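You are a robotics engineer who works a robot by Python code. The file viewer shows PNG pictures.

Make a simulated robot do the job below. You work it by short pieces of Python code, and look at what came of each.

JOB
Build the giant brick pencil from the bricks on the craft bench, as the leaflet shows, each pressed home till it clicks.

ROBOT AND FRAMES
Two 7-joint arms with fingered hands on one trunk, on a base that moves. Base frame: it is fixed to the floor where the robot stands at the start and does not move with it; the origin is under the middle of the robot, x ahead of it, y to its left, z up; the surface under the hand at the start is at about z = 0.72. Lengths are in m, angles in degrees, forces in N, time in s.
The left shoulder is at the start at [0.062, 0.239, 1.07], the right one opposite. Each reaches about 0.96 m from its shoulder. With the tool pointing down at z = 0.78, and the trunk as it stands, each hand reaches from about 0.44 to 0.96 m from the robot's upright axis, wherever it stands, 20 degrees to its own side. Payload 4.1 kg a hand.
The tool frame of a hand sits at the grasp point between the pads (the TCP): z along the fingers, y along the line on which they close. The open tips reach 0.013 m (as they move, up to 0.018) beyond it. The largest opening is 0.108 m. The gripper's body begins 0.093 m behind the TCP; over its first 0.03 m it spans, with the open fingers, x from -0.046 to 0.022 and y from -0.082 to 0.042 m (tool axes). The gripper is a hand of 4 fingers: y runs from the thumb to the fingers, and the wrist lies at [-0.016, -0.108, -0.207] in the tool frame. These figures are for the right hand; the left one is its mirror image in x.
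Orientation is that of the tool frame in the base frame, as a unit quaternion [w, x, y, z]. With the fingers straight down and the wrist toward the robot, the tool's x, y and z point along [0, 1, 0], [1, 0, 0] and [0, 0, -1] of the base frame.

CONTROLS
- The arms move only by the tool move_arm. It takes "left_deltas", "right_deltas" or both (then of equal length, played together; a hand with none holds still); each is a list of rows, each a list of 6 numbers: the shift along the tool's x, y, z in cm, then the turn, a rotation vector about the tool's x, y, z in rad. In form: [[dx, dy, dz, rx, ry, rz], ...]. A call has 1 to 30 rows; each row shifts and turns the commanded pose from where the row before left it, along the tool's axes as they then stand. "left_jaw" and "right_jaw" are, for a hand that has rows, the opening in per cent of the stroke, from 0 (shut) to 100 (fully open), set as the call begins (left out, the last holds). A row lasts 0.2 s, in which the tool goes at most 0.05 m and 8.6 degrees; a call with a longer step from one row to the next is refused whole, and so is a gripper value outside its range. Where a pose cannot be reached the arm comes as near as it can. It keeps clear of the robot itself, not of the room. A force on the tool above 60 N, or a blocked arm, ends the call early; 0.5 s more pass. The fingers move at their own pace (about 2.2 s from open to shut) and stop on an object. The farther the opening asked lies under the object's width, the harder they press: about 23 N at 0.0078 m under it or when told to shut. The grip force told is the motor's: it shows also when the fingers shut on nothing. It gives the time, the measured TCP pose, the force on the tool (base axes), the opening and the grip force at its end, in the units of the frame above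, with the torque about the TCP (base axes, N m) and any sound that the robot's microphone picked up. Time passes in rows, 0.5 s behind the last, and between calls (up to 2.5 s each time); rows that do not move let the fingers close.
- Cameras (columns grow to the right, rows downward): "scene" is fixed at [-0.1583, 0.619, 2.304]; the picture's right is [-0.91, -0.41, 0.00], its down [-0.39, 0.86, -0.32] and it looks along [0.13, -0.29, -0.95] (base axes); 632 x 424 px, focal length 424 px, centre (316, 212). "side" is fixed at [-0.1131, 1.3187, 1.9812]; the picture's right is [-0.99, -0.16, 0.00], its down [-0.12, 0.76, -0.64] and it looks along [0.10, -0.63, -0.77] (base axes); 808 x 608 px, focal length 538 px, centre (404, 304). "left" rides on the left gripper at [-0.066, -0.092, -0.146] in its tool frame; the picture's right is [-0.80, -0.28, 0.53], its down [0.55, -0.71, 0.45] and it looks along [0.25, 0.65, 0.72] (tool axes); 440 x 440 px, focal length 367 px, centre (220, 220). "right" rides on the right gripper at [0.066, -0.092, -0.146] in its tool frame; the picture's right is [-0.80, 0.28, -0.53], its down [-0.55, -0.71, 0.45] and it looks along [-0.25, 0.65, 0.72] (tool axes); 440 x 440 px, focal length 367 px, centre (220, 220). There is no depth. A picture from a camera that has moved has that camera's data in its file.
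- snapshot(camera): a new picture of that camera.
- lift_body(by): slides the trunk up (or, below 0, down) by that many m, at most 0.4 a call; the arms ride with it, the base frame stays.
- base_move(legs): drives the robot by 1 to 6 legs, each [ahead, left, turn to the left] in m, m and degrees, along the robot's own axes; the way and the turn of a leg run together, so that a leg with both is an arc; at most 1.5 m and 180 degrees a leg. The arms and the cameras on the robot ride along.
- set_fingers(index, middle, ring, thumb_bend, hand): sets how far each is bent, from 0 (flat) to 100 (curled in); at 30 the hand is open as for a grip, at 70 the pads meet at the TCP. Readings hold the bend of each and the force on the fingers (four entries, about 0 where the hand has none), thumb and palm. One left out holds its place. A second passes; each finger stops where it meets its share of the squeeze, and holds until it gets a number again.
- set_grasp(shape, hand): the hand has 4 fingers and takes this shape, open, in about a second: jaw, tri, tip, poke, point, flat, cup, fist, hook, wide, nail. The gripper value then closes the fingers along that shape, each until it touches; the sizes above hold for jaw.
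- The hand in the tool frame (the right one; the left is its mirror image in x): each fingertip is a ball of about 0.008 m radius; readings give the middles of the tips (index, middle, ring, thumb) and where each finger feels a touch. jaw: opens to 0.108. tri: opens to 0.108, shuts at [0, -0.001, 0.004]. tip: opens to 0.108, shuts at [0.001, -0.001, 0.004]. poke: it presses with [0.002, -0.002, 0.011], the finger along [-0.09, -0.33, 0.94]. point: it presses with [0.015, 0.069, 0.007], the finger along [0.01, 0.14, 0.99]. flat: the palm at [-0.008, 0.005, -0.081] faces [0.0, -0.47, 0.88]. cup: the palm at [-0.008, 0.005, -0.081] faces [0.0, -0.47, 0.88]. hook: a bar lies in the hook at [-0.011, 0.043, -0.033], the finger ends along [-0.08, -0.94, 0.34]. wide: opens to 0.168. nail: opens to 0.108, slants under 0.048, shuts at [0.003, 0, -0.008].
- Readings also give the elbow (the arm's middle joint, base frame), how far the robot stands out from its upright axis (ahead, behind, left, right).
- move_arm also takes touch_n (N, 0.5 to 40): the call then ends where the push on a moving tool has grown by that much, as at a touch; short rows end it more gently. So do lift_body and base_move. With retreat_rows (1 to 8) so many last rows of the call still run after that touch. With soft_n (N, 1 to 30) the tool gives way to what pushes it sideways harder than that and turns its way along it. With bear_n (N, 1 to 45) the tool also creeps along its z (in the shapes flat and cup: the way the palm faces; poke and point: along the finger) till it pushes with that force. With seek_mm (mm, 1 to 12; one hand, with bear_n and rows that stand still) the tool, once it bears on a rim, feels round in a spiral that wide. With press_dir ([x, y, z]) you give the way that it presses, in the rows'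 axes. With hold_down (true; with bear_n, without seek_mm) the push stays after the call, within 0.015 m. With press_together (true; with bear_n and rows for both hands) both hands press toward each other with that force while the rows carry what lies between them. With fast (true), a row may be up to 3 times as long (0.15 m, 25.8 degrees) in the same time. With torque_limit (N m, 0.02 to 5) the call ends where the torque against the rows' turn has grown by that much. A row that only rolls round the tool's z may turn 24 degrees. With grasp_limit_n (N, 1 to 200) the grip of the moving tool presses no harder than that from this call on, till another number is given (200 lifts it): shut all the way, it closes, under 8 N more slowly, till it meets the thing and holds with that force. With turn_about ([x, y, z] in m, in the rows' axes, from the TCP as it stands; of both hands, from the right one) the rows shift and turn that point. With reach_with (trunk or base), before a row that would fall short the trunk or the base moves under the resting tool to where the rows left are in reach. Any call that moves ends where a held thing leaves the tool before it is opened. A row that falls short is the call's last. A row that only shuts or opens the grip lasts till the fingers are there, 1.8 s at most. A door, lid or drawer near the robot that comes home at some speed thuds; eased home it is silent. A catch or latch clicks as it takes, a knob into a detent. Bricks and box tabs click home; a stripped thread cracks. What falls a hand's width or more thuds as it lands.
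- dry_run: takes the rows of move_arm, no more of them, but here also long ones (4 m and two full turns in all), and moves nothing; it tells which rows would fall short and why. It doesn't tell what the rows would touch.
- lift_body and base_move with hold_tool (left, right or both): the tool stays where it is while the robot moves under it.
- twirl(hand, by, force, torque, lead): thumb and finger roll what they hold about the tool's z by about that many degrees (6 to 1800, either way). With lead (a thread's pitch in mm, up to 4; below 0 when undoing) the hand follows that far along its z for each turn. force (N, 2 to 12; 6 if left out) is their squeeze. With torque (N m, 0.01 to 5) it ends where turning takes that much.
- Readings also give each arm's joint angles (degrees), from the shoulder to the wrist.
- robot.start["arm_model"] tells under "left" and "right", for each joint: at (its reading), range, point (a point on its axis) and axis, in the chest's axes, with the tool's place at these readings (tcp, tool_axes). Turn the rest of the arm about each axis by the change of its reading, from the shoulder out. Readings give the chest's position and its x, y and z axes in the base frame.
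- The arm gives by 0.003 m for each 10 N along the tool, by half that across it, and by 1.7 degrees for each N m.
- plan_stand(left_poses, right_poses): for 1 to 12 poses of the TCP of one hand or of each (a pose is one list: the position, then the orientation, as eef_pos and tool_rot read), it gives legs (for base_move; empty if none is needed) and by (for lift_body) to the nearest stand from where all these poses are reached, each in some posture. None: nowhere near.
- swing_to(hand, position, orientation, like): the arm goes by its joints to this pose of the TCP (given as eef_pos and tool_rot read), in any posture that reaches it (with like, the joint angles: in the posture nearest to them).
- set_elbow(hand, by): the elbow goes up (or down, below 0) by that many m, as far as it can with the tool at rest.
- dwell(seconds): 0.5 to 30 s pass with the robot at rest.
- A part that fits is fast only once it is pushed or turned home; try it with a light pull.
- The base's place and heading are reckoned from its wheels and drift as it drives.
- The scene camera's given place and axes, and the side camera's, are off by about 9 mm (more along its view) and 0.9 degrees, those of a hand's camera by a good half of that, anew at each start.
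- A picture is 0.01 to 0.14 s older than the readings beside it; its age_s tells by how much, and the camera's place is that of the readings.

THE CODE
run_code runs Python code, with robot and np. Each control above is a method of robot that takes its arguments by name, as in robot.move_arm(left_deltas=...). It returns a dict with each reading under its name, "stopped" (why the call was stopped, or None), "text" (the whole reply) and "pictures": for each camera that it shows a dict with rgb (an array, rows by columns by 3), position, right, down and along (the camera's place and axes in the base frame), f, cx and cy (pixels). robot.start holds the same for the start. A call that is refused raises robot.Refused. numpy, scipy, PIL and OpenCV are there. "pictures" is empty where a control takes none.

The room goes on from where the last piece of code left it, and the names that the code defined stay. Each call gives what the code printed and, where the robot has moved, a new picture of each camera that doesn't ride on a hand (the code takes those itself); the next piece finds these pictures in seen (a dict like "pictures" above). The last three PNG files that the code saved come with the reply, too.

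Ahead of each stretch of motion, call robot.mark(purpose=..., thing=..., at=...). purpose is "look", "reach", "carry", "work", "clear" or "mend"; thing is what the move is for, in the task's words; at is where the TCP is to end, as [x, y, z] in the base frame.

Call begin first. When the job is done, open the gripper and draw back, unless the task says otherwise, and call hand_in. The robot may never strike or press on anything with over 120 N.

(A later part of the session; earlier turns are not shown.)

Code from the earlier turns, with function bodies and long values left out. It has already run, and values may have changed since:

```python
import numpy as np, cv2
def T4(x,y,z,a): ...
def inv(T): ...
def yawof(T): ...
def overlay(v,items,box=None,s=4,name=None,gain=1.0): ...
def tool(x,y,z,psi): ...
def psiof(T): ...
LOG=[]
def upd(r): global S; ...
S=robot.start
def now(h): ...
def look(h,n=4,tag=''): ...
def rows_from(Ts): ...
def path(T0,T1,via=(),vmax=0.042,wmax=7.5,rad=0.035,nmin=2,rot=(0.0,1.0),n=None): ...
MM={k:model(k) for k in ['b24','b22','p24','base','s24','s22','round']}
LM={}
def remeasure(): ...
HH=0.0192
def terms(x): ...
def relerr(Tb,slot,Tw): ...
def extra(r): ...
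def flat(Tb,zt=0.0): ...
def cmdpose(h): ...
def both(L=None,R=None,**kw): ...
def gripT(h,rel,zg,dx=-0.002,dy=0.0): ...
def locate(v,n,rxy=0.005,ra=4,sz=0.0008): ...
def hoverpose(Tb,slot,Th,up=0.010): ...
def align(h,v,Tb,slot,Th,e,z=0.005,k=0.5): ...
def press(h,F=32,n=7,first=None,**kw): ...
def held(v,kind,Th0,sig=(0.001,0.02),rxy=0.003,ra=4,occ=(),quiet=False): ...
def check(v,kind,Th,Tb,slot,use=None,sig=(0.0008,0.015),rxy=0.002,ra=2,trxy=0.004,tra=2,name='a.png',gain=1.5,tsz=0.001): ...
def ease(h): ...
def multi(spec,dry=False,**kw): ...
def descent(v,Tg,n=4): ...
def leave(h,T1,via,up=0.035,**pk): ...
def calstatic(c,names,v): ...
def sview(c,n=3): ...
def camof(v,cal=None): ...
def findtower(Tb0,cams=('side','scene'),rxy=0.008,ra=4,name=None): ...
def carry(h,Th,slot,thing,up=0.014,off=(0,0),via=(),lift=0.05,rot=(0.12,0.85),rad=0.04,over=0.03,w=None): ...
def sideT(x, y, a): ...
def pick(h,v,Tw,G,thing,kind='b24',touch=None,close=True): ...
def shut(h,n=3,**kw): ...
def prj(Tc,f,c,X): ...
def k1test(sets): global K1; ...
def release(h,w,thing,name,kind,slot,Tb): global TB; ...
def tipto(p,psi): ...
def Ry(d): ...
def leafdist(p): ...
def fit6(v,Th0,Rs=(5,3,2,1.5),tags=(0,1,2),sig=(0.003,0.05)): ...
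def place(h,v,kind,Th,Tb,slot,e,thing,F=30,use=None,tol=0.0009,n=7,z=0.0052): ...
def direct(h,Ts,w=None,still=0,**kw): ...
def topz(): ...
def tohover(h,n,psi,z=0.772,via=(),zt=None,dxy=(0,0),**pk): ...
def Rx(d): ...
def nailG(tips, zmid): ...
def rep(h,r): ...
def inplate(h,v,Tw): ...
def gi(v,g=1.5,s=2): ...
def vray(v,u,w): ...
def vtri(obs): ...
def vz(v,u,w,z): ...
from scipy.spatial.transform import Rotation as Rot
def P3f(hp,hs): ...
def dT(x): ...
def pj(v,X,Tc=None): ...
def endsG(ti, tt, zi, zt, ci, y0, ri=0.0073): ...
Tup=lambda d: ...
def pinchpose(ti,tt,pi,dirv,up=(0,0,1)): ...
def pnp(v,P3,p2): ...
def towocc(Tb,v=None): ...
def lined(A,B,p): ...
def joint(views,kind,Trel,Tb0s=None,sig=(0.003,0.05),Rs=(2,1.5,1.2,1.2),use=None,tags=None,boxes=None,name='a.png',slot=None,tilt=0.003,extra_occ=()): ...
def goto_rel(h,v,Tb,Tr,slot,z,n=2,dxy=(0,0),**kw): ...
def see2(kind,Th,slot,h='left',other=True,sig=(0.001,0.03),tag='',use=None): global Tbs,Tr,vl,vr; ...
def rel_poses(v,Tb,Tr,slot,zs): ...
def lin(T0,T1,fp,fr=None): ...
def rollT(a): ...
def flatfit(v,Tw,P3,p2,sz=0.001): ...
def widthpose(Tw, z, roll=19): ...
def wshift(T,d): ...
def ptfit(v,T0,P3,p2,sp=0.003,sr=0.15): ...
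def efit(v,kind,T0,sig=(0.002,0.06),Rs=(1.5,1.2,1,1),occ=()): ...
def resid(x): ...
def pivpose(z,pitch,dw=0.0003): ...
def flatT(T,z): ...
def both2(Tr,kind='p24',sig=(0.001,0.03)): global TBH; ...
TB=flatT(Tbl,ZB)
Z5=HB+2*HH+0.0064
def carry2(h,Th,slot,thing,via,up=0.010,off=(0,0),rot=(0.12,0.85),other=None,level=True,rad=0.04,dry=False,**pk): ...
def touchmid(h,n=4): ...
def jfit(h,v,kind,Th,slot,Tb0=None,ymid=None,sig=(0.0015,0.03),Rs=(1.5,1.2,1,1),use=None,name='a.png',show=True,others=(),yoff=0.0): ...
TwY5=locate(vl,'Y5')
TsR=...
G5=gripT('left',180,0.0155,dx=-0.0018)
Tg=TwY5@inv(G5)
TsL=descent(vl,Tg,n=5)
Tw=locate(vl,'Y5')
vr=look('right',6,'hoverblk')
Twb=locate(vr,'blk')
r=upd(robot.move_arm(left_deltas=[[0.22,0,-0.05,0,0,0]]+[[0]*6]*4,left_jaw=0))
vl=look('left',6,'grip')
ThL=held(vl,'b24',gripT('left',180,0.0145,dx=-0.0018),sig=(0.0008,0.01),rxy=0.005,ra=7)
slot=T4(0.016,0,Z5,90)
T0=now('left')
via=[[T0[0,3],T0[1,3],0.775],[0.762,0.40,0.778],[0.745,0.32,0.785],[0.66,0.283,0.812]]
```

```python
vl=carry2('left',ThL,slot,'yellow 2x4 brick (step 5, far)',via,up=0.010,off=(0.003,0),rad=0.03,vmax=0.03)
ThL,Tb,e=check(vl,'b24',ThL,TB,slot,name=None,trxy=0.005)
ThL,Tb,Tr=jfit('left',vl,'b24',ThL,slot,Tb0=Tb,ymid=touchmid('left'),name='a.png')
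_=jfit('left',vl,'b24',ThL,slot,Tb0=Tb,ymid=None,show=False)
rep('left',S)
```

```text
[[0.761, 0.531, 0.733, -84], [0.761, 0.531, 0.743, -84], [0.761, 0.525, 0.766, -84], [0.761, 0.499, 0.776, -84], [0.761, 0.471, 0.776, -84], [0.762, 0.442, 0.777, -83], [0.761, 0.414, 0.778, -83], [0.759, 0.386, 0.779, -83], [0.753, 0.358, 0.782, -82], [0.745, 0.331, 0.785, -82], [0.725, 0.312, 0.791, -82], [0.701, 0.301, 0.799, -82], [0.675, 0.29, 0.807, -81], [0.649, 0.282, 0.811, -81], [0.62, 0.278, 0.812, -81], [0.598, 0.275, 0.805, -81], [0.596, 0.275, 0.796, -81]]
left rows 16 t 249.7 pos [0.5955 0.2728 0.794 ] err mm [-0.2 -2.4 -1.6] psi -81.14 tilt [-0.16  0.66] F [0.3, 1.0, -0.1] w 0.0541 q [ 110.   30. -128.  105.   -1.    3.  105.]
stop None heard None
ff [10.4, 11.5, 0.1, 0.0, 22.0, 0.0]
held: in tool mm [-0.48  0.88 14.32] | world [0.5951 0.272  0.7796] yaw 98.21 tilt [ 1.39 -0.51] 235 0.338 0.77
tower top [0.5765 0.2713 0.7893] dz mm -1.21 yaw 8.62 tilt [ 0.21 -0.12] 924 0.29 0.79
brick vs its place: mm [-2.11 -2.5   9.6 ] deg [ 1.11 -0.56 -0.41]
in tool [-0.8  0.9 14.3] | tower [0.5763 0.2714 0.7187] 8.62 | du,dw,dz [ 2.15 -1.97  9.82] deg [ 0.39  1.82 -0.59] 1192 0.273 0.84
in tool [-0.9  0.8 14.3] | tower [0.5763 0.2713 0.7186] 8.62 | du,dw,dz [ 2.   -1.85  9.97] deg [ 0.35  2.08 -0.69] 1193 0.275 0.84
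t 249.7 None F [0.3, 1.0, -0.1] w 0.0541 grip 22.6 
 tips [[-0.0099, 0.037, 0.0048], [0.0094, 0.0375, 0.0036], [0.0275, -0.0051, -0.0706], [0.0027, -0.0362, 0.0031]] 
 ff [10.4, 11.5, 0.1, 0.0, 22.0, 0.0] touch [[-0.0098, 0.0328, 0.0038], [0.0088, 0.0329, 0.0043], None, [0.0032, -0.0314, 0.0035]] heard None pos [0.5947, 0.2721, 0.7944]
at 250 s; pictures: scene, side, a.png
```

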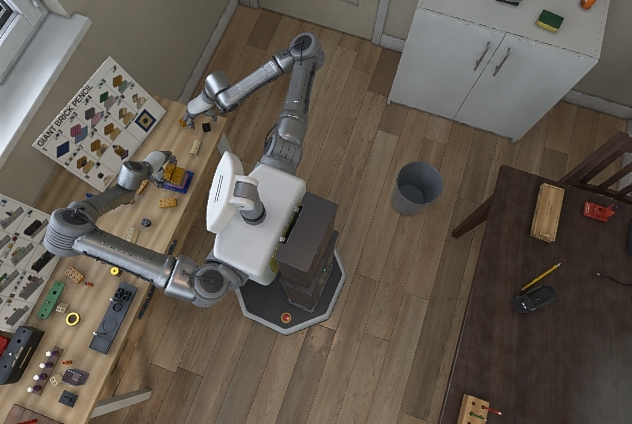

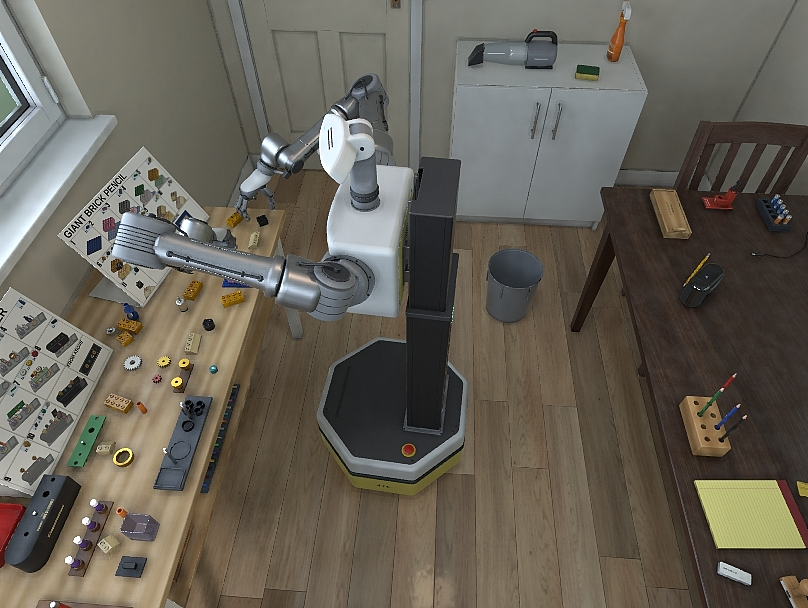

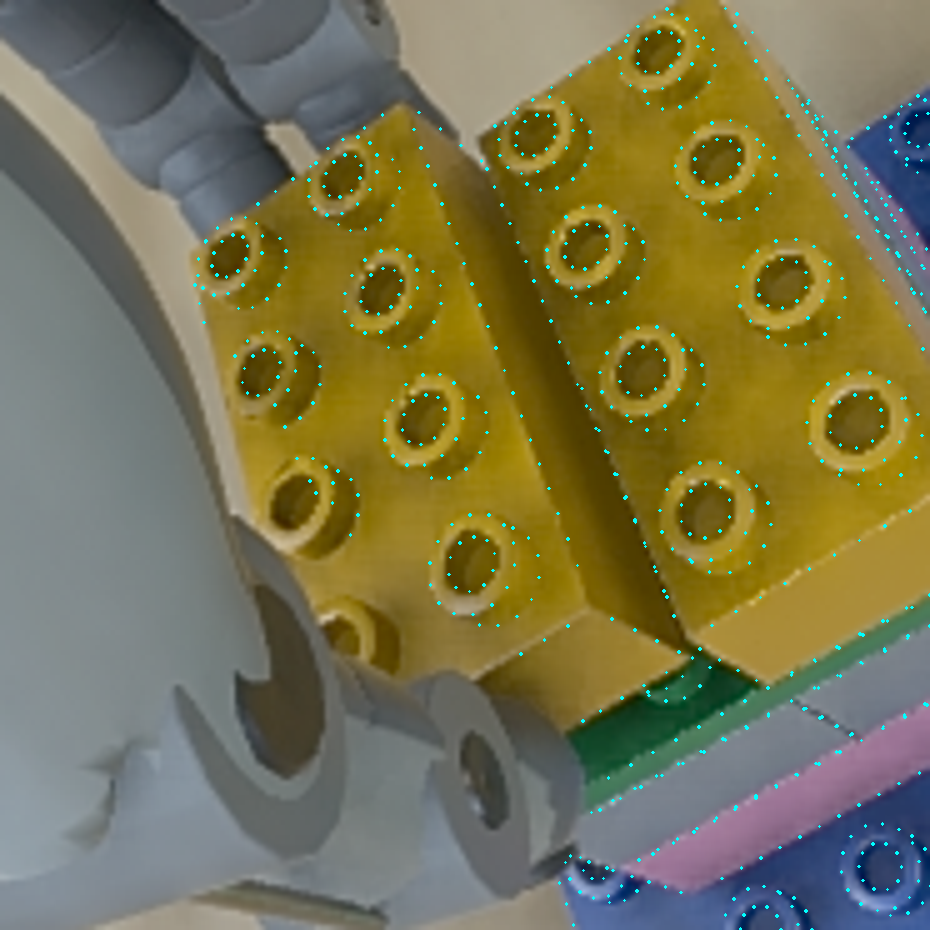

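```python
r=goto_rel('left',vl,Tb,Tr,slot,0.0055,n=2,dxy=(0,-0.0002))
vl=look('left',6,'aligned5b')
ThL,Tb,Tr=jfit('left',vl,'b24',ThL,slot,Tb0=None,ymid=touchmid('left'),name='a.png')
_=jfit('left',vl,'b24',ThL,slot,Tb0=Tb,ymid=None,show=False)
rep('left',S)
```

```text
left rows 2 t 250.6 pos [0.5928 0.2747 0.7907] psi -80.74 F [0.1, -0.2, -0.2] w 0.0542 stop None heard None
in tool [-0.4  1.  14.5] | tower [0.5757 0.2708 0.719 ] 8.51 | du,dw,dz [1.42 0.41 5.99] deg [ 0.05 -0.19  0.19] 1208 0.259 0.86
in tool [-0.4  0.8 14.4] | tower [0.5757 0.2708 0.719 ] 8.51 | du,dw,dz [1.4  0.6  6.18] deg [ 0.15 -0.35  0.3 ] 1210 0.26 0.85
t 250.6 None F [0.1, -0.2, -0.2] w 0.0542 grip 22.9 
 tips [[-0.0099, 0.037, 0.0048], [0.0094, 0.0375, 0.0036], [0.0275, -0.0051, -0.0706], [0.0027, -0.0362, 0.0031]] 
 ff [10.4, 11.5, 0.1, 0.0, 21.9, 0.1] touch [[-0.0105, 0.0336, 0.0037], [0.009, 0.0335, 0.0035], None, [0.0024, -0.0309, 0.0038]] heard None pos [0.5924, 0.2767, 0.7899]
at 251 s; pictures: scene, side, a.png
```

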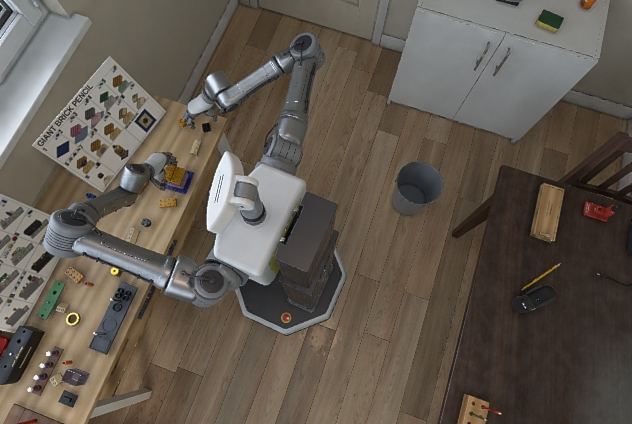

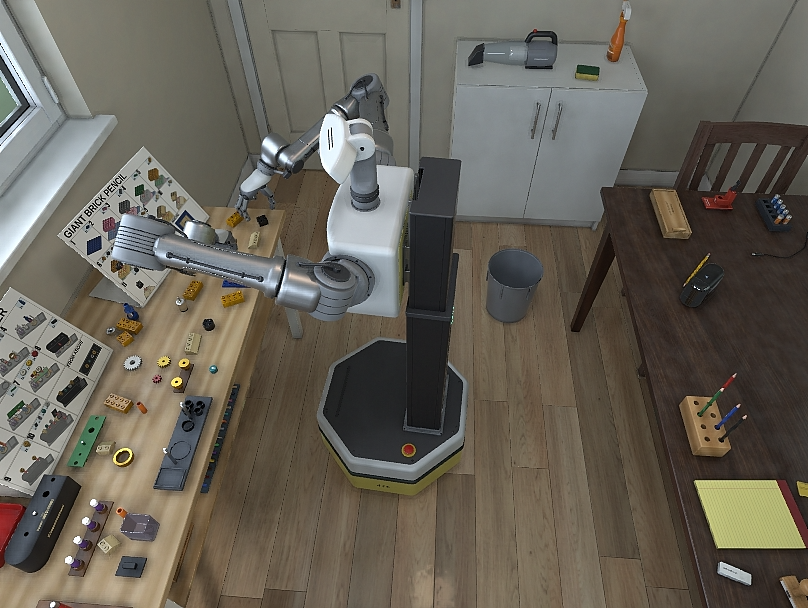

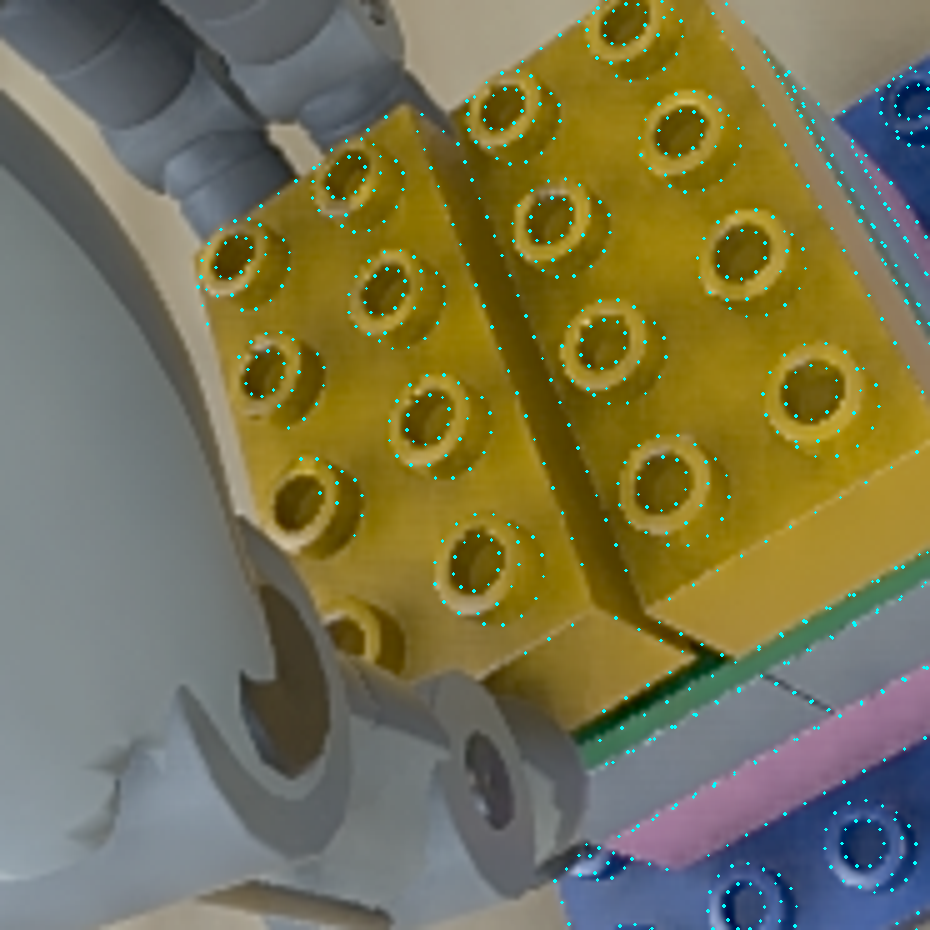

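```python
def fine(h,v,kind,Th,Tb,Tr,slot,thing,z=0.0048,dxy=(0,0),F=32,tol=0.0008,use=None,ym=True,move=True,n=1):
    if move:
        r=goto_rel(h,v,Tb,Tr,slot,z,n=n,dxy=dxy)
        v=look(h,6,'aligned'); Th,Tb,Tr=jfit(h,v,kind,Th,slot,Tb0=None,ymid=touchmid(h) if ym else None,name='a.png',use=use)
        if r['stopped']: return v,Th,Tb,Tr,False
    d=Tr[:3,3]-slot[:3,3]; a=np.degrees(Rot.from_matrix((Tr@inv(slot))[:3,:3]).as_rotvec())
    if np.abs(d[:2]).max()>tol or abs(a[2])>1.2: print('NOT PRESSED'); return v,Th,Tb,Tr,False
    robot.mark(purpose='work',thing=thing,at=[float(x) for x in now(h)[:3,3]-[0,0,d[2]]])
    r=press(h,F,7)
    v=look(h,6,'pressed'); Th,Tb,Tr=jfit(h,v,kind,Th@T4(0,0,0.002,0),slot,Tb0=None,ymid=touchmid(h) if ym else None,sig=(0.003,0.03),Rs=(2.5,2,1.5,1.2,1),name='b.png',use=use)
    return v,Th,Tb,Tr,'click' in str(r.get('heard'))
vl,ThL,Tb,Tr,ok=fine('left',vl,'b24',ThL,Tb,Tr,slot,'yellow 2x4 brick (step 5, far)',dxy=(0,0.0001)); print(ok)
```

```text
left rows 1 t 251.4 pos [0.5919 0.2762 0.7904] psi -80.73 F [0.4, 0.3, 0.0] w 0.0542 stop None heard None
in tool [-0.4  1.  14.5] | tower [0.5762 0.2728 0.7197] 8.66 | du,dw,dz [-0.08  0.3   5.02] deg [ 0.07 -0.3  -0.1 ] 1182 0.254 0.86
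press t 253.3 HEARD click F [-2.8, 1.8, 27.1] M [0.07, -0.1, 0.02] ff [10.0, 12.9, 0.0, 0.0, 25.2, 0.1] touch [[-0.0101, 0.0313, 0.0037], [0.0094, 0.0315, 0.0028], None, [0.0052, -0.0319, 0.002]] None
in tool [ 0.2  0.8 11.6] | tower [0.5748 0.2727 0.7196] 8.62 | du,dw,dz [ 1.02 -1.55 -1.38] deg [-0.95 -0.08 -0.43] 1155 0.259 0.84
True
at 253 s; pictures: scene, side, a.png, b.png
```

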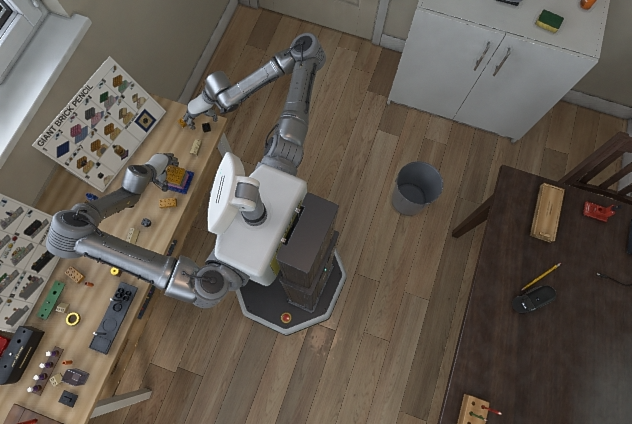

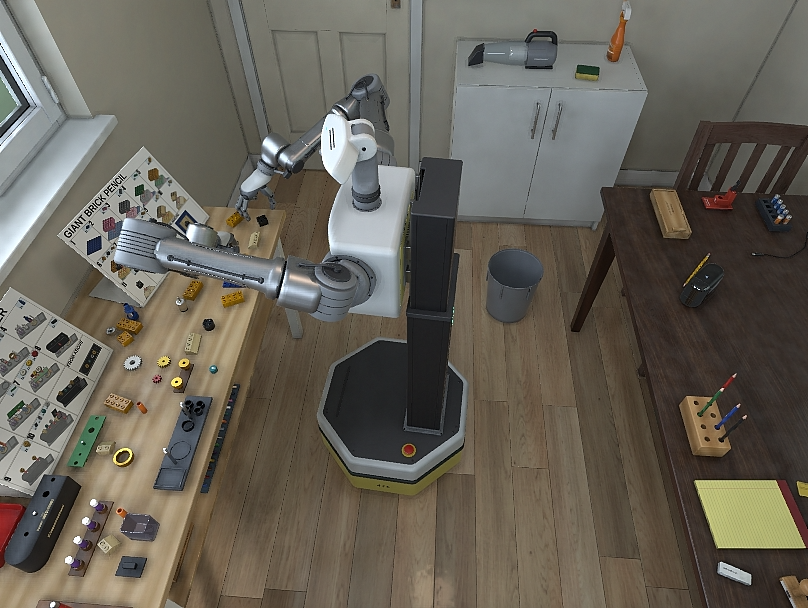

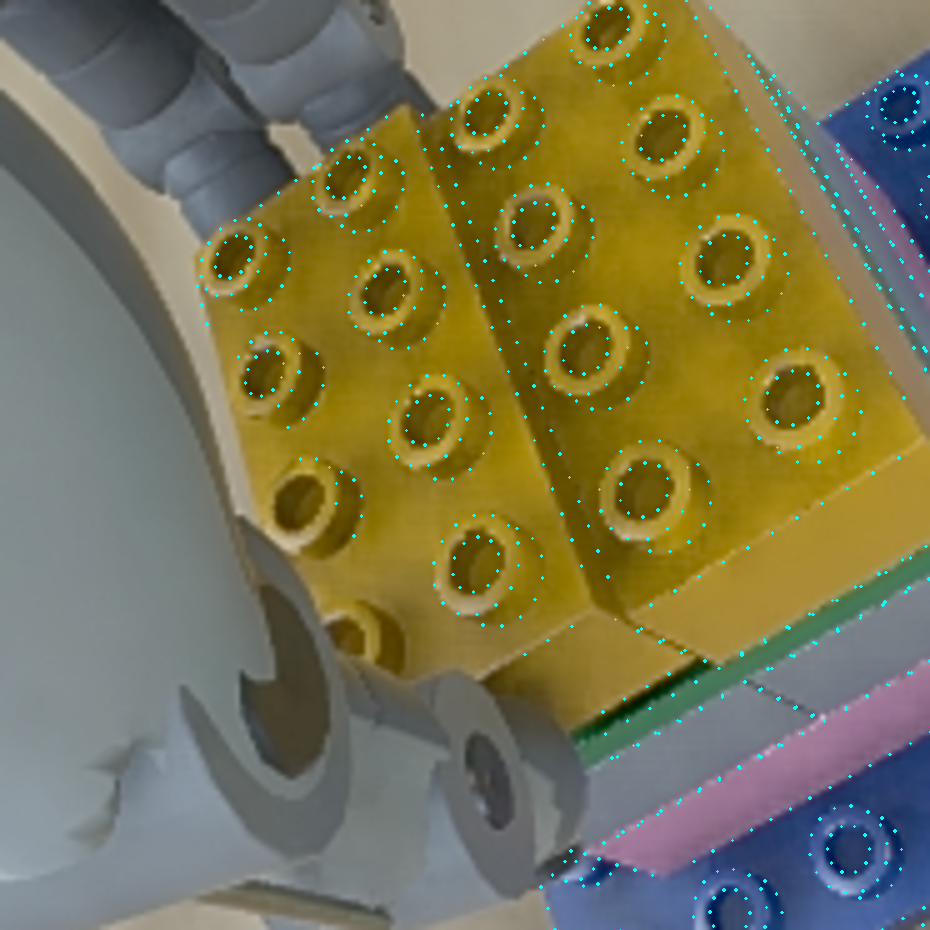

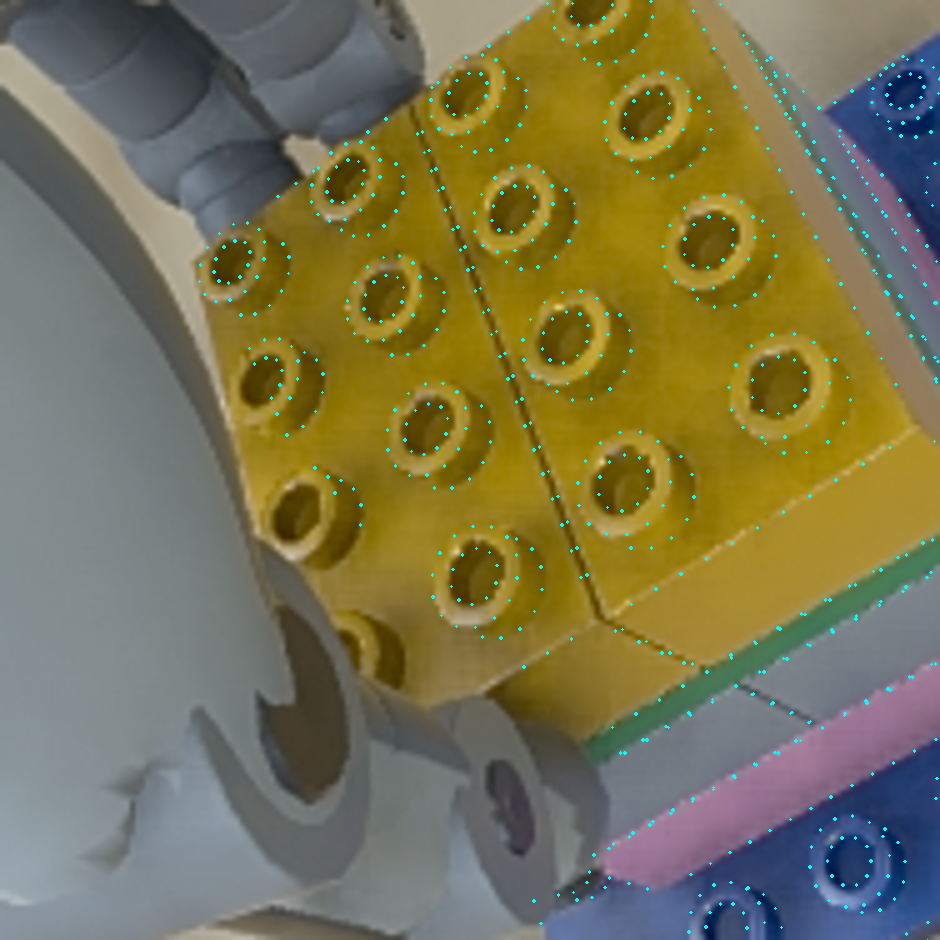

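```python
vl=release('left',0.074,'yellow 2x4 brick (step 5, far)','Y5b','b24',slot,Tb)
print(TB[:3,3].round(4),yawof(TB),topz())
T0=now('left')
TsL=path(T0,tool(LM['Y22'][0]+0.001,LM['Y22'][1]+0.002,0.778,-28),via=[[T0[0,3],T0[1,3],0.832],[0.70,0.41,0.832],[0.79,0.53,0.815]],rad=0.014,rot=(0.2,0.9),vmax=0.042)
Gb=gripT('right',0,0.0195,dx=-0.0012); Tg=Twb@inv(Gb); vr=look('right',4,'hoverblk2'); Twb=locate(vr,'blk'); Tg=Twb@inv(Gb)
TsR=descent(vr,Tg,n=5)
print([np.round(T[:3,3],3).tolist()+[round(psiof(T))] for T in TsL]); print([np.round(T[:3,3],4).tolist()+[round(psiof(T))] for T in TsR])
multi({'right':(TsR,0.046),'left':(TsL,None)},dry=True)
Z6=Z5+HH
for nm,sl in [('v1 psi8',T4(0.016,-0.016,Z6,0)),('v1 psi98',T4(0.016,-0.016,Z6,90)),('v2 psi98',T4(-0.016,0.016,Z6,90))]:
    Tt=TB@T4(0,0,0.03,0)@sl@inv(Gb); rows=rows_from(path(now('right'),Tt))
    print(nm,Tt[:3,3].round(3),psiof(Tt),robot.dry_run(right_deltas=rows)['text'][:400])
```

```text
ease F [1.6, -0.7, 3.7] None None
open t 256.0 w 0.0733 F [-0.3, -0.6, -0.9] [0.0, 0.1, 0.0, 0.0, 0.0, 0.0] None
tower top [0.5748 0.2736 0.7896] dz mm -0.94 yaw 8.17 tilt [-0.08  0.13] 596 0.299 0.8
[0.5748 0.2736 0.7201] 8.165507509544222 0.795
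held: in tool mm [-2.01 -0.52 53.52] | world [0.5856 0.0211 0.7185] yaw 37.5 tilt [0.   0.01] 173 0.304 0.8
[[0.591, 0.276, 0.782, -81], [0.591, 0.276, 0.796, -81], [0.594, 0.279, 0.83, -81], [0.62, 0.311, 0.832, -80], [0.645, 0.343, 0.832, -73], [0.671, 0.374, 0.832, -65], [0.697, 0.406, 0.832, -58], [0.721, 0.439, 0.828, -51], [0.746, 0.471, 0.823, -44], [0.77, 0.504, 0.819, -36], [0.794, 0.535, 0.809, -29], [0.809, 0.557, 0.787, -28], [0.816, 0.566, 0.778, -28]]
[[0.585, 0.0232, 0.772, 38], [0.5849, 0.0228, 0.7685, 38], [0.5849, 0.0222, 0.76, 37], [0.5849, 0.022, 0.75, 37], [0.5849, 0.022, 0.7415, 37], [0.5849, 0.022, 0.738, 37]]
every row is in reach
left fingertips at the last pose, as now bent (base frame): [[0.852, 0.536, 0.772], [0.86, 0.552, 0.772], [0.822, 0.593, 0.836], [0.778, 0.591, 0.774]]
right fingertips at the last pose, as now bent (base frame): [[0.615, 0.055, 0.733], [0.625, 0.041, 0.733], [0.595, -0.005, 0.797], [0.552, -0.01, 0.734]]
v1 psi8 [0.593 0.261 0.84 ] 8.165507509544222 every row is in reach
right fingertips at the last pose, as now bent (base frame): [[0.636, 0.275, 0.835], [0.638, 0.258, 0.835], [0.589, 0.232, 0.899], [0.548, 0.249, 0.836]]
v1 psi98 [0.592 0.26  0.84 ] 98.16550750954421 every row is in reach
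right fingertips at the last pose, as now bent (base frame): [[0.576, 0.302, 0.835], [0.594, 0.304, 0.835], [0.619, 0.255, 0.899], [0.603, 0.215, 0.836]]
v2 psi98 [0.556 0.287 0.84 ] 98.16550750954421 every row is in reach
right fingertips at the last pose, as now bent (base frame): [[0.54, 0.329, 0.835], [0.558, 0.332, 0.835], [0.583, 0.283, 0.899], [0.567, 0.242, 0.836]]
at 256 s; pictures: scene, side
```

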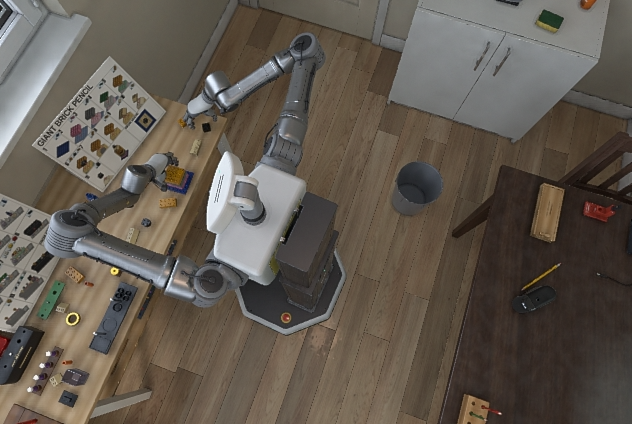

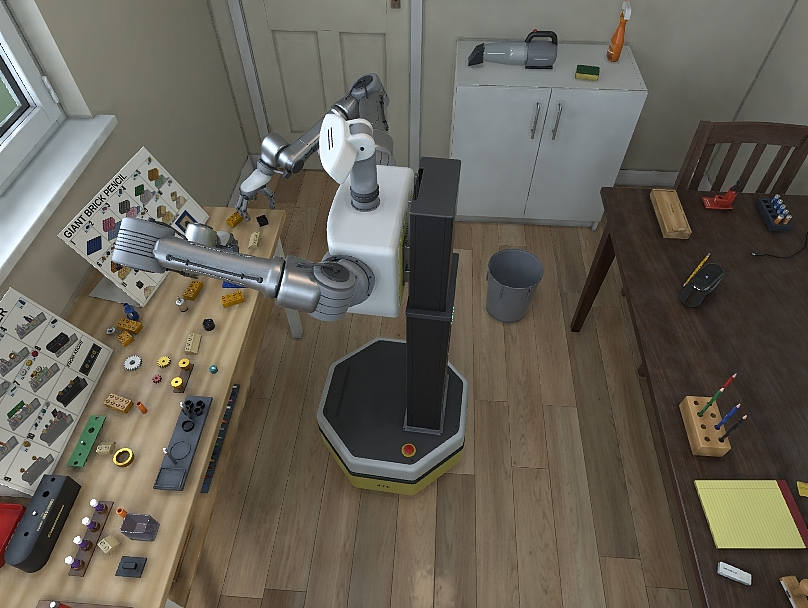

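```python
robot.mark(purpose='reach',thing='black 2x2 brick; yellow 2x2 brick',at=[float(x) for x in Tg[:3,3]])
r=multi({'right':(TsR,0.046),'left':(TsL,None)})
vr=look('right',6,'aroundblk'); Twb=locate(vr,'blk'); inplate('right',vr,Twb)
overlay(vr,[(camof(vr),Twb,MM['b22'])],s=4,name='a.png',gain=2.5)
vl=look('left',6,'hoverY22'); Tw22=locate(vl,'Y22'); Tw6=locate(vl,'Y6b')
overlay(vl,[(camof(vl),Tw22,MM['b22']),(camof(vl),Tw6,MM['b24'])],box=(0,0,440,440),s=2,name='b.png',gain=1.4)
```

```text
right rows 12 t 258.9 pos [0.5852 0.0198 0.7366] err mm [ 0.3 -2.2 -1.4] psi 37.67 tilt [0.18 0.03] F [0.0, 0.0, 0.0] w 0.0468 q [ 24.  87. -50. 129.  56. -35.  23.]
left rows 12 t 258.9 pos [0.8174 0.5657 0.7755] err mm [ 1.9  0.  -2.5] psi -28.16 tilt [-0.05 -0.12] F [-0.1, 0.0, -0.6] w 0.0731 q [ 103.   48. -141.   88.   17.   -1.  112.]
stop None heard None
held: in tool mm [-0.91  0.61 18.15] | world [0.5863 0.0195 0.7184] yaw 37.38 tilt [-0.02  0.02] 145 0.247 0.83
tips in plate [[29.2, 9.4, 14.4], [31.1, -7.8, 13.7], [-32.0, -1.9, 15.1]]
held: in tool mm [-2.79 -1.53 57.05] | world [0.8147 0.5639 0.7184] yaw -28.36 tilt [0.   0.01] 189 0.286 0.81
held: in tool mm [-38.08  27.86  56.94] | world [0.824  0.5189 0.7186] yaw -9.56 tilt [ 0.01 -0.01] 320 0.226 0.88
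at 259 s; pictures: scene, side, a.png, b.png
```

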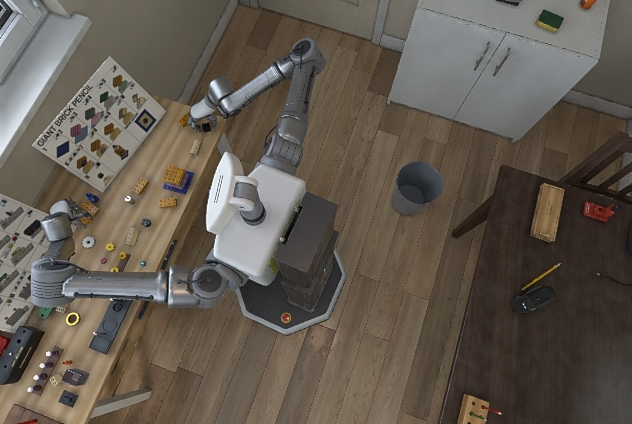

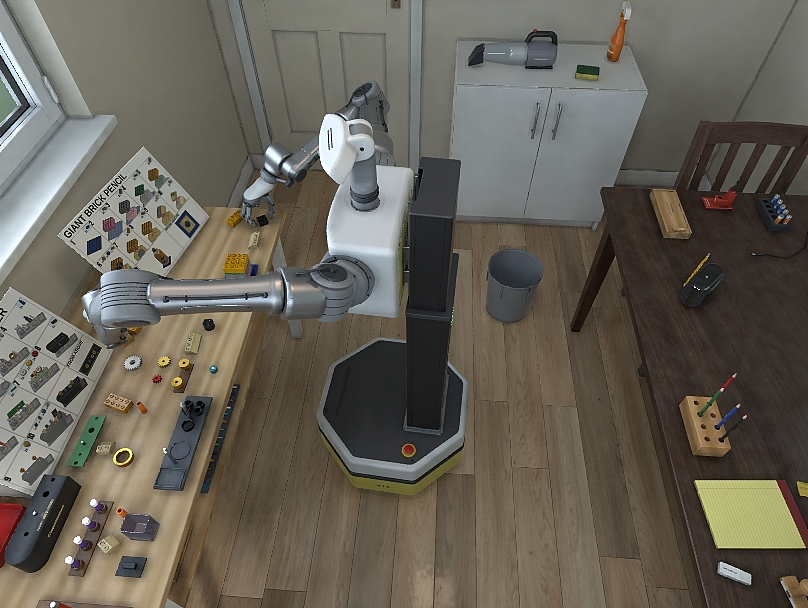

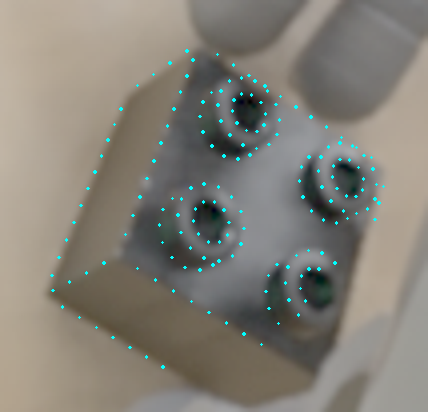

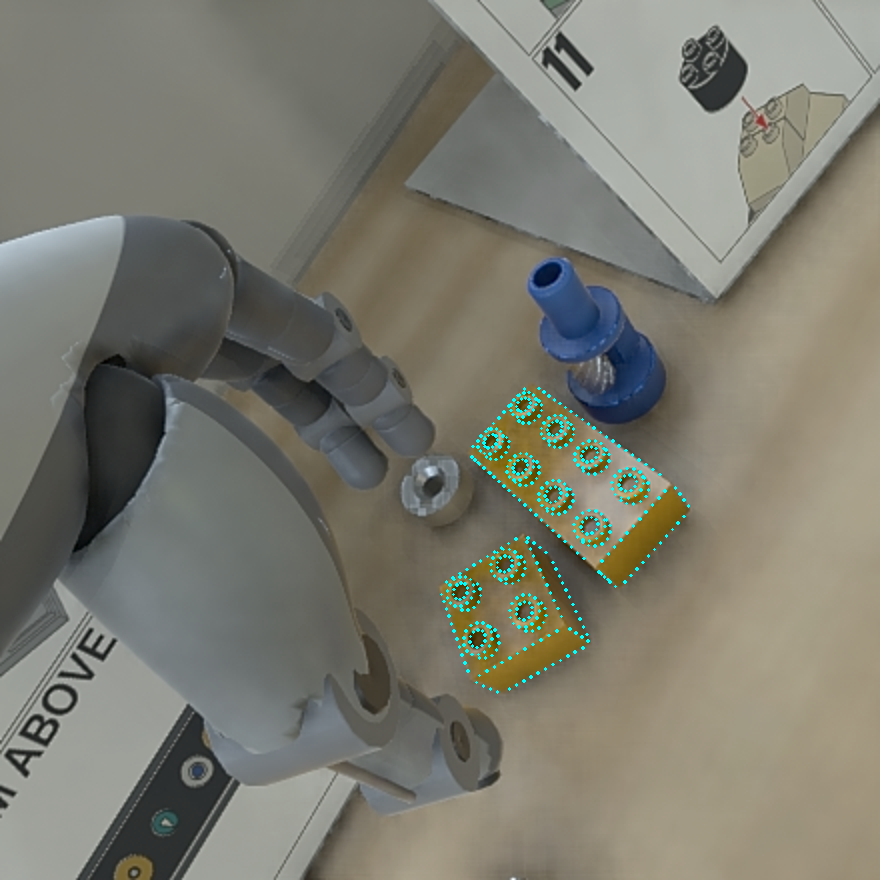

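```python
G22=gripT('left',0,0.0205,dx=-0.0012); print(G22.round(4))
Tg=Tw22@T4(0,0.0005,0.0008,3.0)@inv(G22); print(Tg[:3,3].round(4),psiof(Tg),(inv(Tw22)@Tg)[:3,3].round(4))
TsL=descent(vl,Tg,n=6)
T0=now('right'); TsR=[T0,T4(0,0,0.0015,0)@T0]
robot.mark(purpose='reach',thing='black 2x2 brick; yellow 2x2 brick',at=[float(x) for x in Tg[:3,3]])
r=multi({'right':(TsR,0.0),'left':(TsL,0.041)})
rep('right',r); rep('left',r)
vr=look('right',6,'gripblk'); ThR=held(vr,'b22',Gb,sig=(0.001,0.01),rxy=0.004,ra=5); inplate('right',vr,vr['tl']@ThR)
overlay(vr,[(camof(vr),vr['tl']@ThR,MM['b22'])],s=4,name='a.png',gain=2.5)
vl=look('left',6,'aroundY22'); Tw22=locate(vl,'Y22'); Tw6=locate(vl,'Y6b'); inplate('left',vl,Tw22)
overlay(vl,[(camof(vl),Tw22,MM['b22']),(camof(vl),Tw6,MM['b24'])],box=(100,100,400,400),s=3,name='b.png',gain=1.4)
```

```text
[[ 0.      1.      0.      0.0012]
 [ 1.      0.      0.      0.    ]
 [ 0.      0.     -1.      0.0205]
 [ 0.      0.      0.      1.    ]]
[0.8145 0.5632 0.7397] -25.35552396415931 [ 0.0001 -0.0007  0.0213]
right rows 6 t 260.7 pos [0.5839 0.0204 0.7378] err mm [-1.3  0.6 -0.2] psi 37.62 tilt [0.07 0.07] F [-0.6, -0.1, -0.2] w 0.0265 q [ 24.  88. -50. 129.  57. -35.  23.]
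left rows 6 t 260.7 pos [0.8136 0.5625 0.7405] err mm [-0.9 -0.7  0.7] psi -25.31 tilt [-0.16 -0.04] F [0.4, 0.1, -0.4] w 0.04 q [  99.   47. -138.   88.   17.   -6.  112.]
stop None heard None
t 260.7 None F [-0.6, -0.1, -0.2] w 0.0265 grip 23.0 
 tips [[0.0089, 0.0197, 0.0039], [-0.0093, 0.0201, 0.0041], [-0.0272, -0.0076, -0.0646], [-0.0007, -0.0204, 0.0023]] 
 ff [10.0, 10.4, 0.0, 0.0, 20.4, 0.0] touch [[0.0092, 0.0153, 0.0035], [-0.0088, 0.0163, 0.0038], None, [-0.0005, -0.0165, 0.0021]] heard None pos [0.5824, 0.0208, 0.7378]
t 260.7 None F [0.4, 0.1, -0.4] w 0.04 grip 0.1 
 tips [[-0.0086, 0.0277, 0.0038], [0.0094, 0.0281, 0.0038], [0.0273, -0.0076, -0.0604], [0.0019, -0.0296, 0.0027]] 
 ff [0.0, 0.0, 0.1, 0.0, 0.0, 0.1] touch None heard None pos [0.8125, 0.561, 0.7388]
held: in tool mm [-1.31  0.35 19.65] | world [0.585  0.0196 0.7182] yaw 38.42 tilt [-0.03  0.31] 118 0.246 0.86
tips in plate [[19.4, 9.9, 15.9], [19.6, -8.3, 15.6], [-20.8, 0.8, 17.3]]
touch in plate [[15.0, 10.2, 16.3], [15.8, -7.8, 15.9], [-16.9, 1.0, 17.5]]
held: in tool mm [ 1.18  1.9  21.39] | world [0.8158 0.5627 0.7191] yaw -27.89 tilt [-0.01 -0.  ] 138 0.213 0.86
held: in tool mm [-35.43  29.54  21.32] | world [0.8251 0.5178 0.7192] yaw -9.57 tilt [-0.03  0.02] 316 0.232 0.85
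tips in plate [[26.2, -8.6, 17.6], [25.8, 9.4, 17.5], [-31.5, -0.7, 18.8]]
at 261 s; pictures: scene, side, a.png, b.png
```

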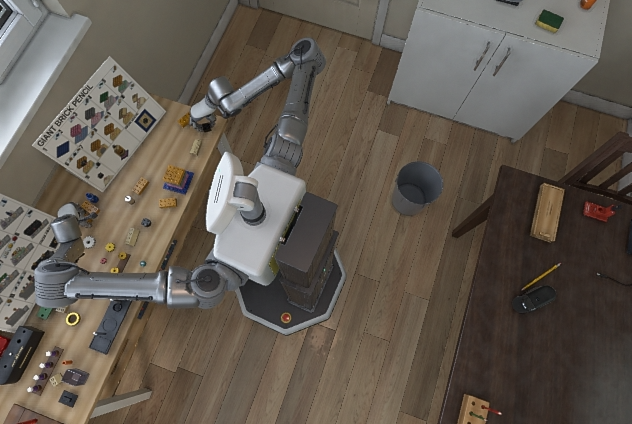

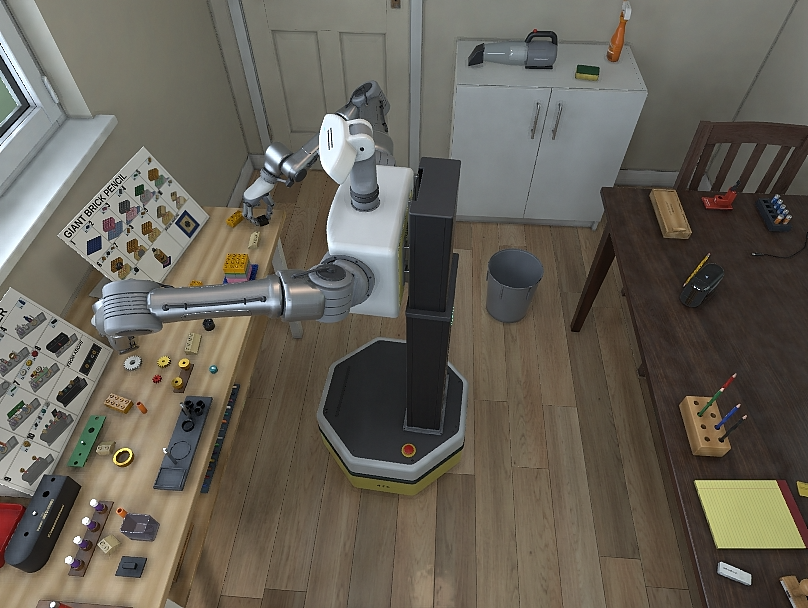

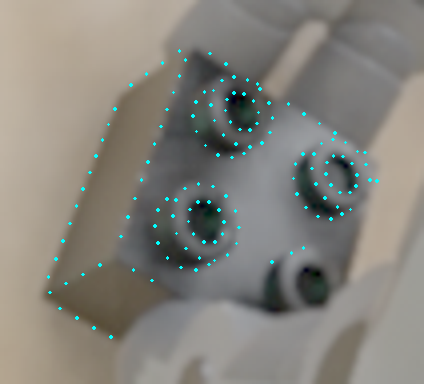

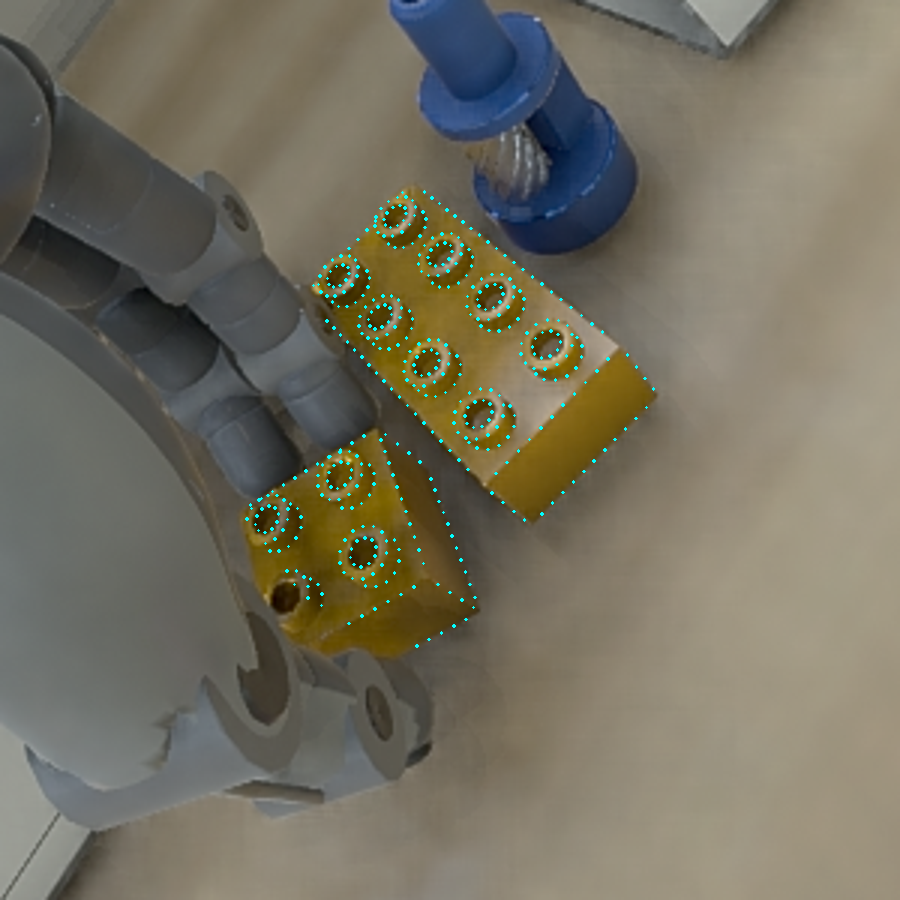

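```python
slot=T4(0.016,-0.016,Z6,0)
T0=now('right')
via=[[T0[0,3],T0[1,3],0.772],[0.625,0.10,0.785],[0.618,0.19,0.825]]
carry2('right',ThR,slot,'black 2x2 brick (step 6)',via,up=0.010,rad=0.03,dry=True,vmax=0.03)
print([ (q['time_s'],np.round(q['right_eef_pos'],3).tolist(),np.round(q['right_joint angles']).tolist()) for q in LOG if 'right_eef_pos' in q and abs(q['right_eef_pos'][1]-0.25)<0.04 and q['right_eef_pos'][0]<0.62][::25])
print([j['range'] for j in robot.start['arm_model']['right']['joints']] if 'joints' in robot.start['arm_model']['right'] else robot.start['arm_model']['right'])
```

```text
[[0.584, 0.02, 0.738, 38], [0.584, 0.021, 0.748, 38], [0.589, 0.03, 0.769, 38], [0.601, 0.053, 0.777, 34], [0.614, 0.079, 0.782, 30], [0.622, 0.105, 0.788, 26], [0.623, 0.131, 0.799, 22], [0.621, 0.157, 0.81, 18], [0.617, 0.183, 0.821, 14], [0.611, 0.21, 0.828, 10], [0.601, 0.237, 0.832, 7], [0.593, 0.259, 0.829, 7], [0.592, 0.261, 0.82, 7]]
every row is in reach
right fingertips at the last pose, as now bent (base frame): [[0.612, 0.273, 0.817], [0.616, 0.256, 0.817], [0.59, 0.234, 0.887], [0.573, 0.258, 0.818]]
[(16.7, [0.58, 0.23, 0.759], [42.0, 54.0, -43.0, 122.0, 91.0, -72.0, -34.0]), (235.2, [0.558, 0.273, 0.801], [56.0, 59.0, -57.0, 128.0, 94.0, -59.0, -23.0])]
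{'at': [110.35, 39.82, -76.14, 99.09, -101.58, 85.83, -96.03], 'range': [[-66.0, 170.0], [-23.0, 147.0], [-147.0, 147.0], [2.0, 144.0], [-164.0, 164.0], [-115.0, 115.0], [-172.0, 172.0]], 'point': [[0.0669, -0.1678, 0.0002], [0.0872, -0.2328, 0.0281], [0.1865, -0.2643, 0.0766], [0.4265, -0.3073, 0.1922], [0.4682, -0.2063, 0.2066], [0.4451, 0.0233, 0.1694], [0.4784, 0.0235, 0.1256]], 'axis': [[-0.0008, -0.9559, 0.2936], [0.3503, -0.2753, -0.8953], [0.8642, -0.2737, 0.4222], [-0.4266, 0.0465, 0.9032], [0.1269, 0.9919, 0.0089], [-0.7917, 0.1067, -0.6016], [0.6053, 0.003, -0.796]], 'slides': [False, False, False, False, False, False, False], 'tcp': [0.5542, 0.0403, -0.037], 'tool_axes': [[-0.0006, 1.0, 0.0034], [1.0, 0.0006, 0.0043], [0.0043, 0.0034, -1.0]]}
at 261 s; pictures: scene, side
```

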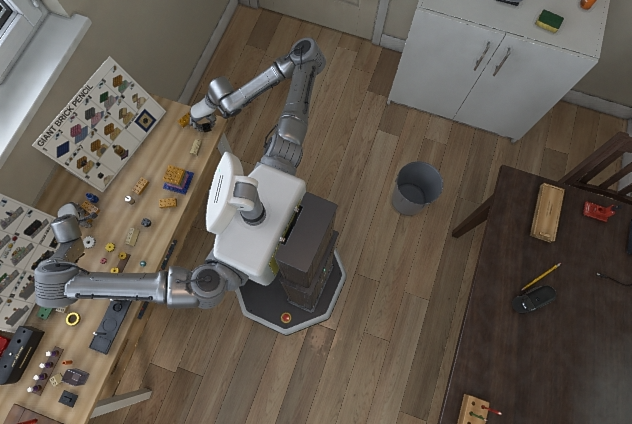

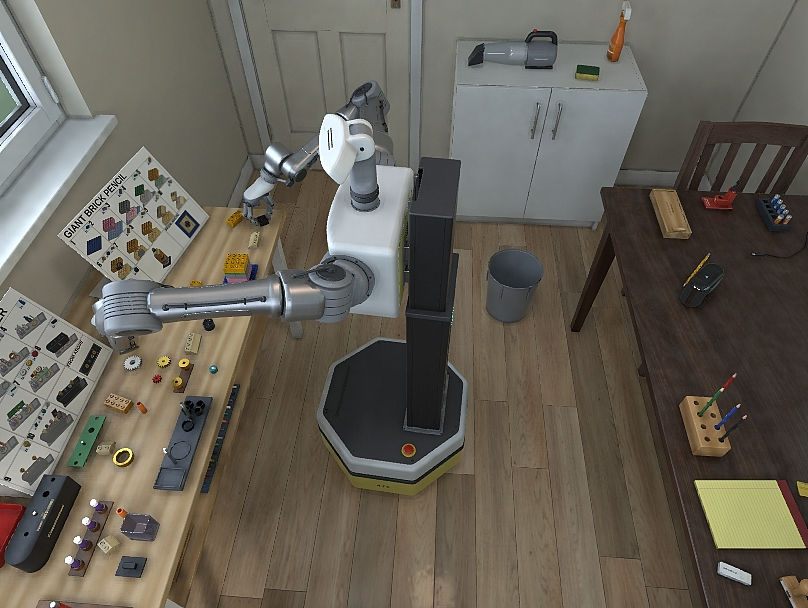

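```python
vr=carry2('right',ThR,slot,'black 2x2 brick (step 6)',via,up=0.010,rad=0.03,vmax=0.03)
ThR,Tb,e=check(vr,'b22',ThR,TB,slot,name=None,trxy=0.005)
ThR,Tb,Tr=jfit('right',vr,'b22',ThR,slot,Tb0=Tb,ymid=touchmid('right'),name='a.png')
_=jfit('right',vr,'b22',ThR,slot,Tb0=Tb,ymid=None,show=False)
rep('right',S); rep('left',S)
```

```text
[[0.584, 0.02, 0.738, 38], [0.584, 0.021, 0.748, 38], [0.589, 0.03, 0.769, 38], [0.601, 0.053, 0.777, 34], [0.614, 0.079, 0.782, 30], [0.622, 0.105, 0.788, 26], [0.623, 0.131, 0.799, 22], [0.621, 0.157, 0.81, 18], [0.617, 0.183, 0.821, 14], [0.611, 0.21, 0.828, 10], [0.601, 0.237, 0.832, 7], [0.593, 0.259, 0.829, 7], [0.592, 0.261, 0.82, 7]]
right rows 12 t 264.4 pos [0.5959 0.2608 0.8221] err mm [ 3.6 -0.4  1.9] psi 7.07 tilt [0.39 0.2 ] F [-0.3, 0.2, -0.2] w 0.0256 q [ 50.  48. -59. 141.  32. -99.  81.]
stop None heard None
ff [10.0, 10.2, 0.0, 0.0, 20.3, 0.0]
held: in tool mm [-1.38  0.06 19.71] | world [0.5963 0.2595 0.8024] yaw 7.25 tilt [0.1  0.78] 120 0.257 0.85
tower top [0.5759 0.2712 0.7896] dz mm -0.87 yaw 7.79 tilt [-0.02 -0.06] 987 0.343 0.78
brick vs its place: mm [ 2.6   1.7  12.75] deg [-0.82  0.23 -0.54]
in tool [-1.3 -0.4 19.1] | tower [0.5761 0.2712 0.7191] 7.81 | du,dw,dz [ 2.05  1.84 13.46] deg [-1.27  0.75 -0.71] 1116 0.314 0.83
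in tool [-1.4 -0.3 19.4] | tower [0.5761 0.2712 0.719 ] 7.82 | du,dw,dz [ 2.19  1.72 13.22] deg [-1.31  0.91 -0.72] 1114 0.304 0.82
t 264.4 None F [-0.3, 0.2, -0.2] w 0.0256 grip 23.2 
 tips [[0.0089, 0.0197, 0.0039], [-0.0093, 0.0201, 0.0041], [-0.0262, -0.0051, -0.0705], [-0.0007, -0.0204, 0.0023]] 
 ff [10.0, 10.2, 0.0, 0.0, 20.3, 0.0] touch [[0.0093, 0.0161, 0.0041], [-0.0095, 0.0161, 0.0033], None, [-0.0013, -0.0164, 0.0033]] heard None pos [0.5959, 0.2611, 0.822]
t 264.4 None F [-0.7, 0.8, -0.7] w 0.04 grip 0.1 
 tips [[-0.0086, 0.0277, 0.0038], [0.0094, 0.0281, 0.0038], [0.0273, -0.0076, -0.0604], [0.0019, -0.0296, 0.0027]] 
 ff [0.0, 0.0, 0.0, 0.0, 0.1, 0.1] touch None heard None pos [0.8123, 0.563, 0.7392]
at 264 s; pictures: scene, side, a.png
```

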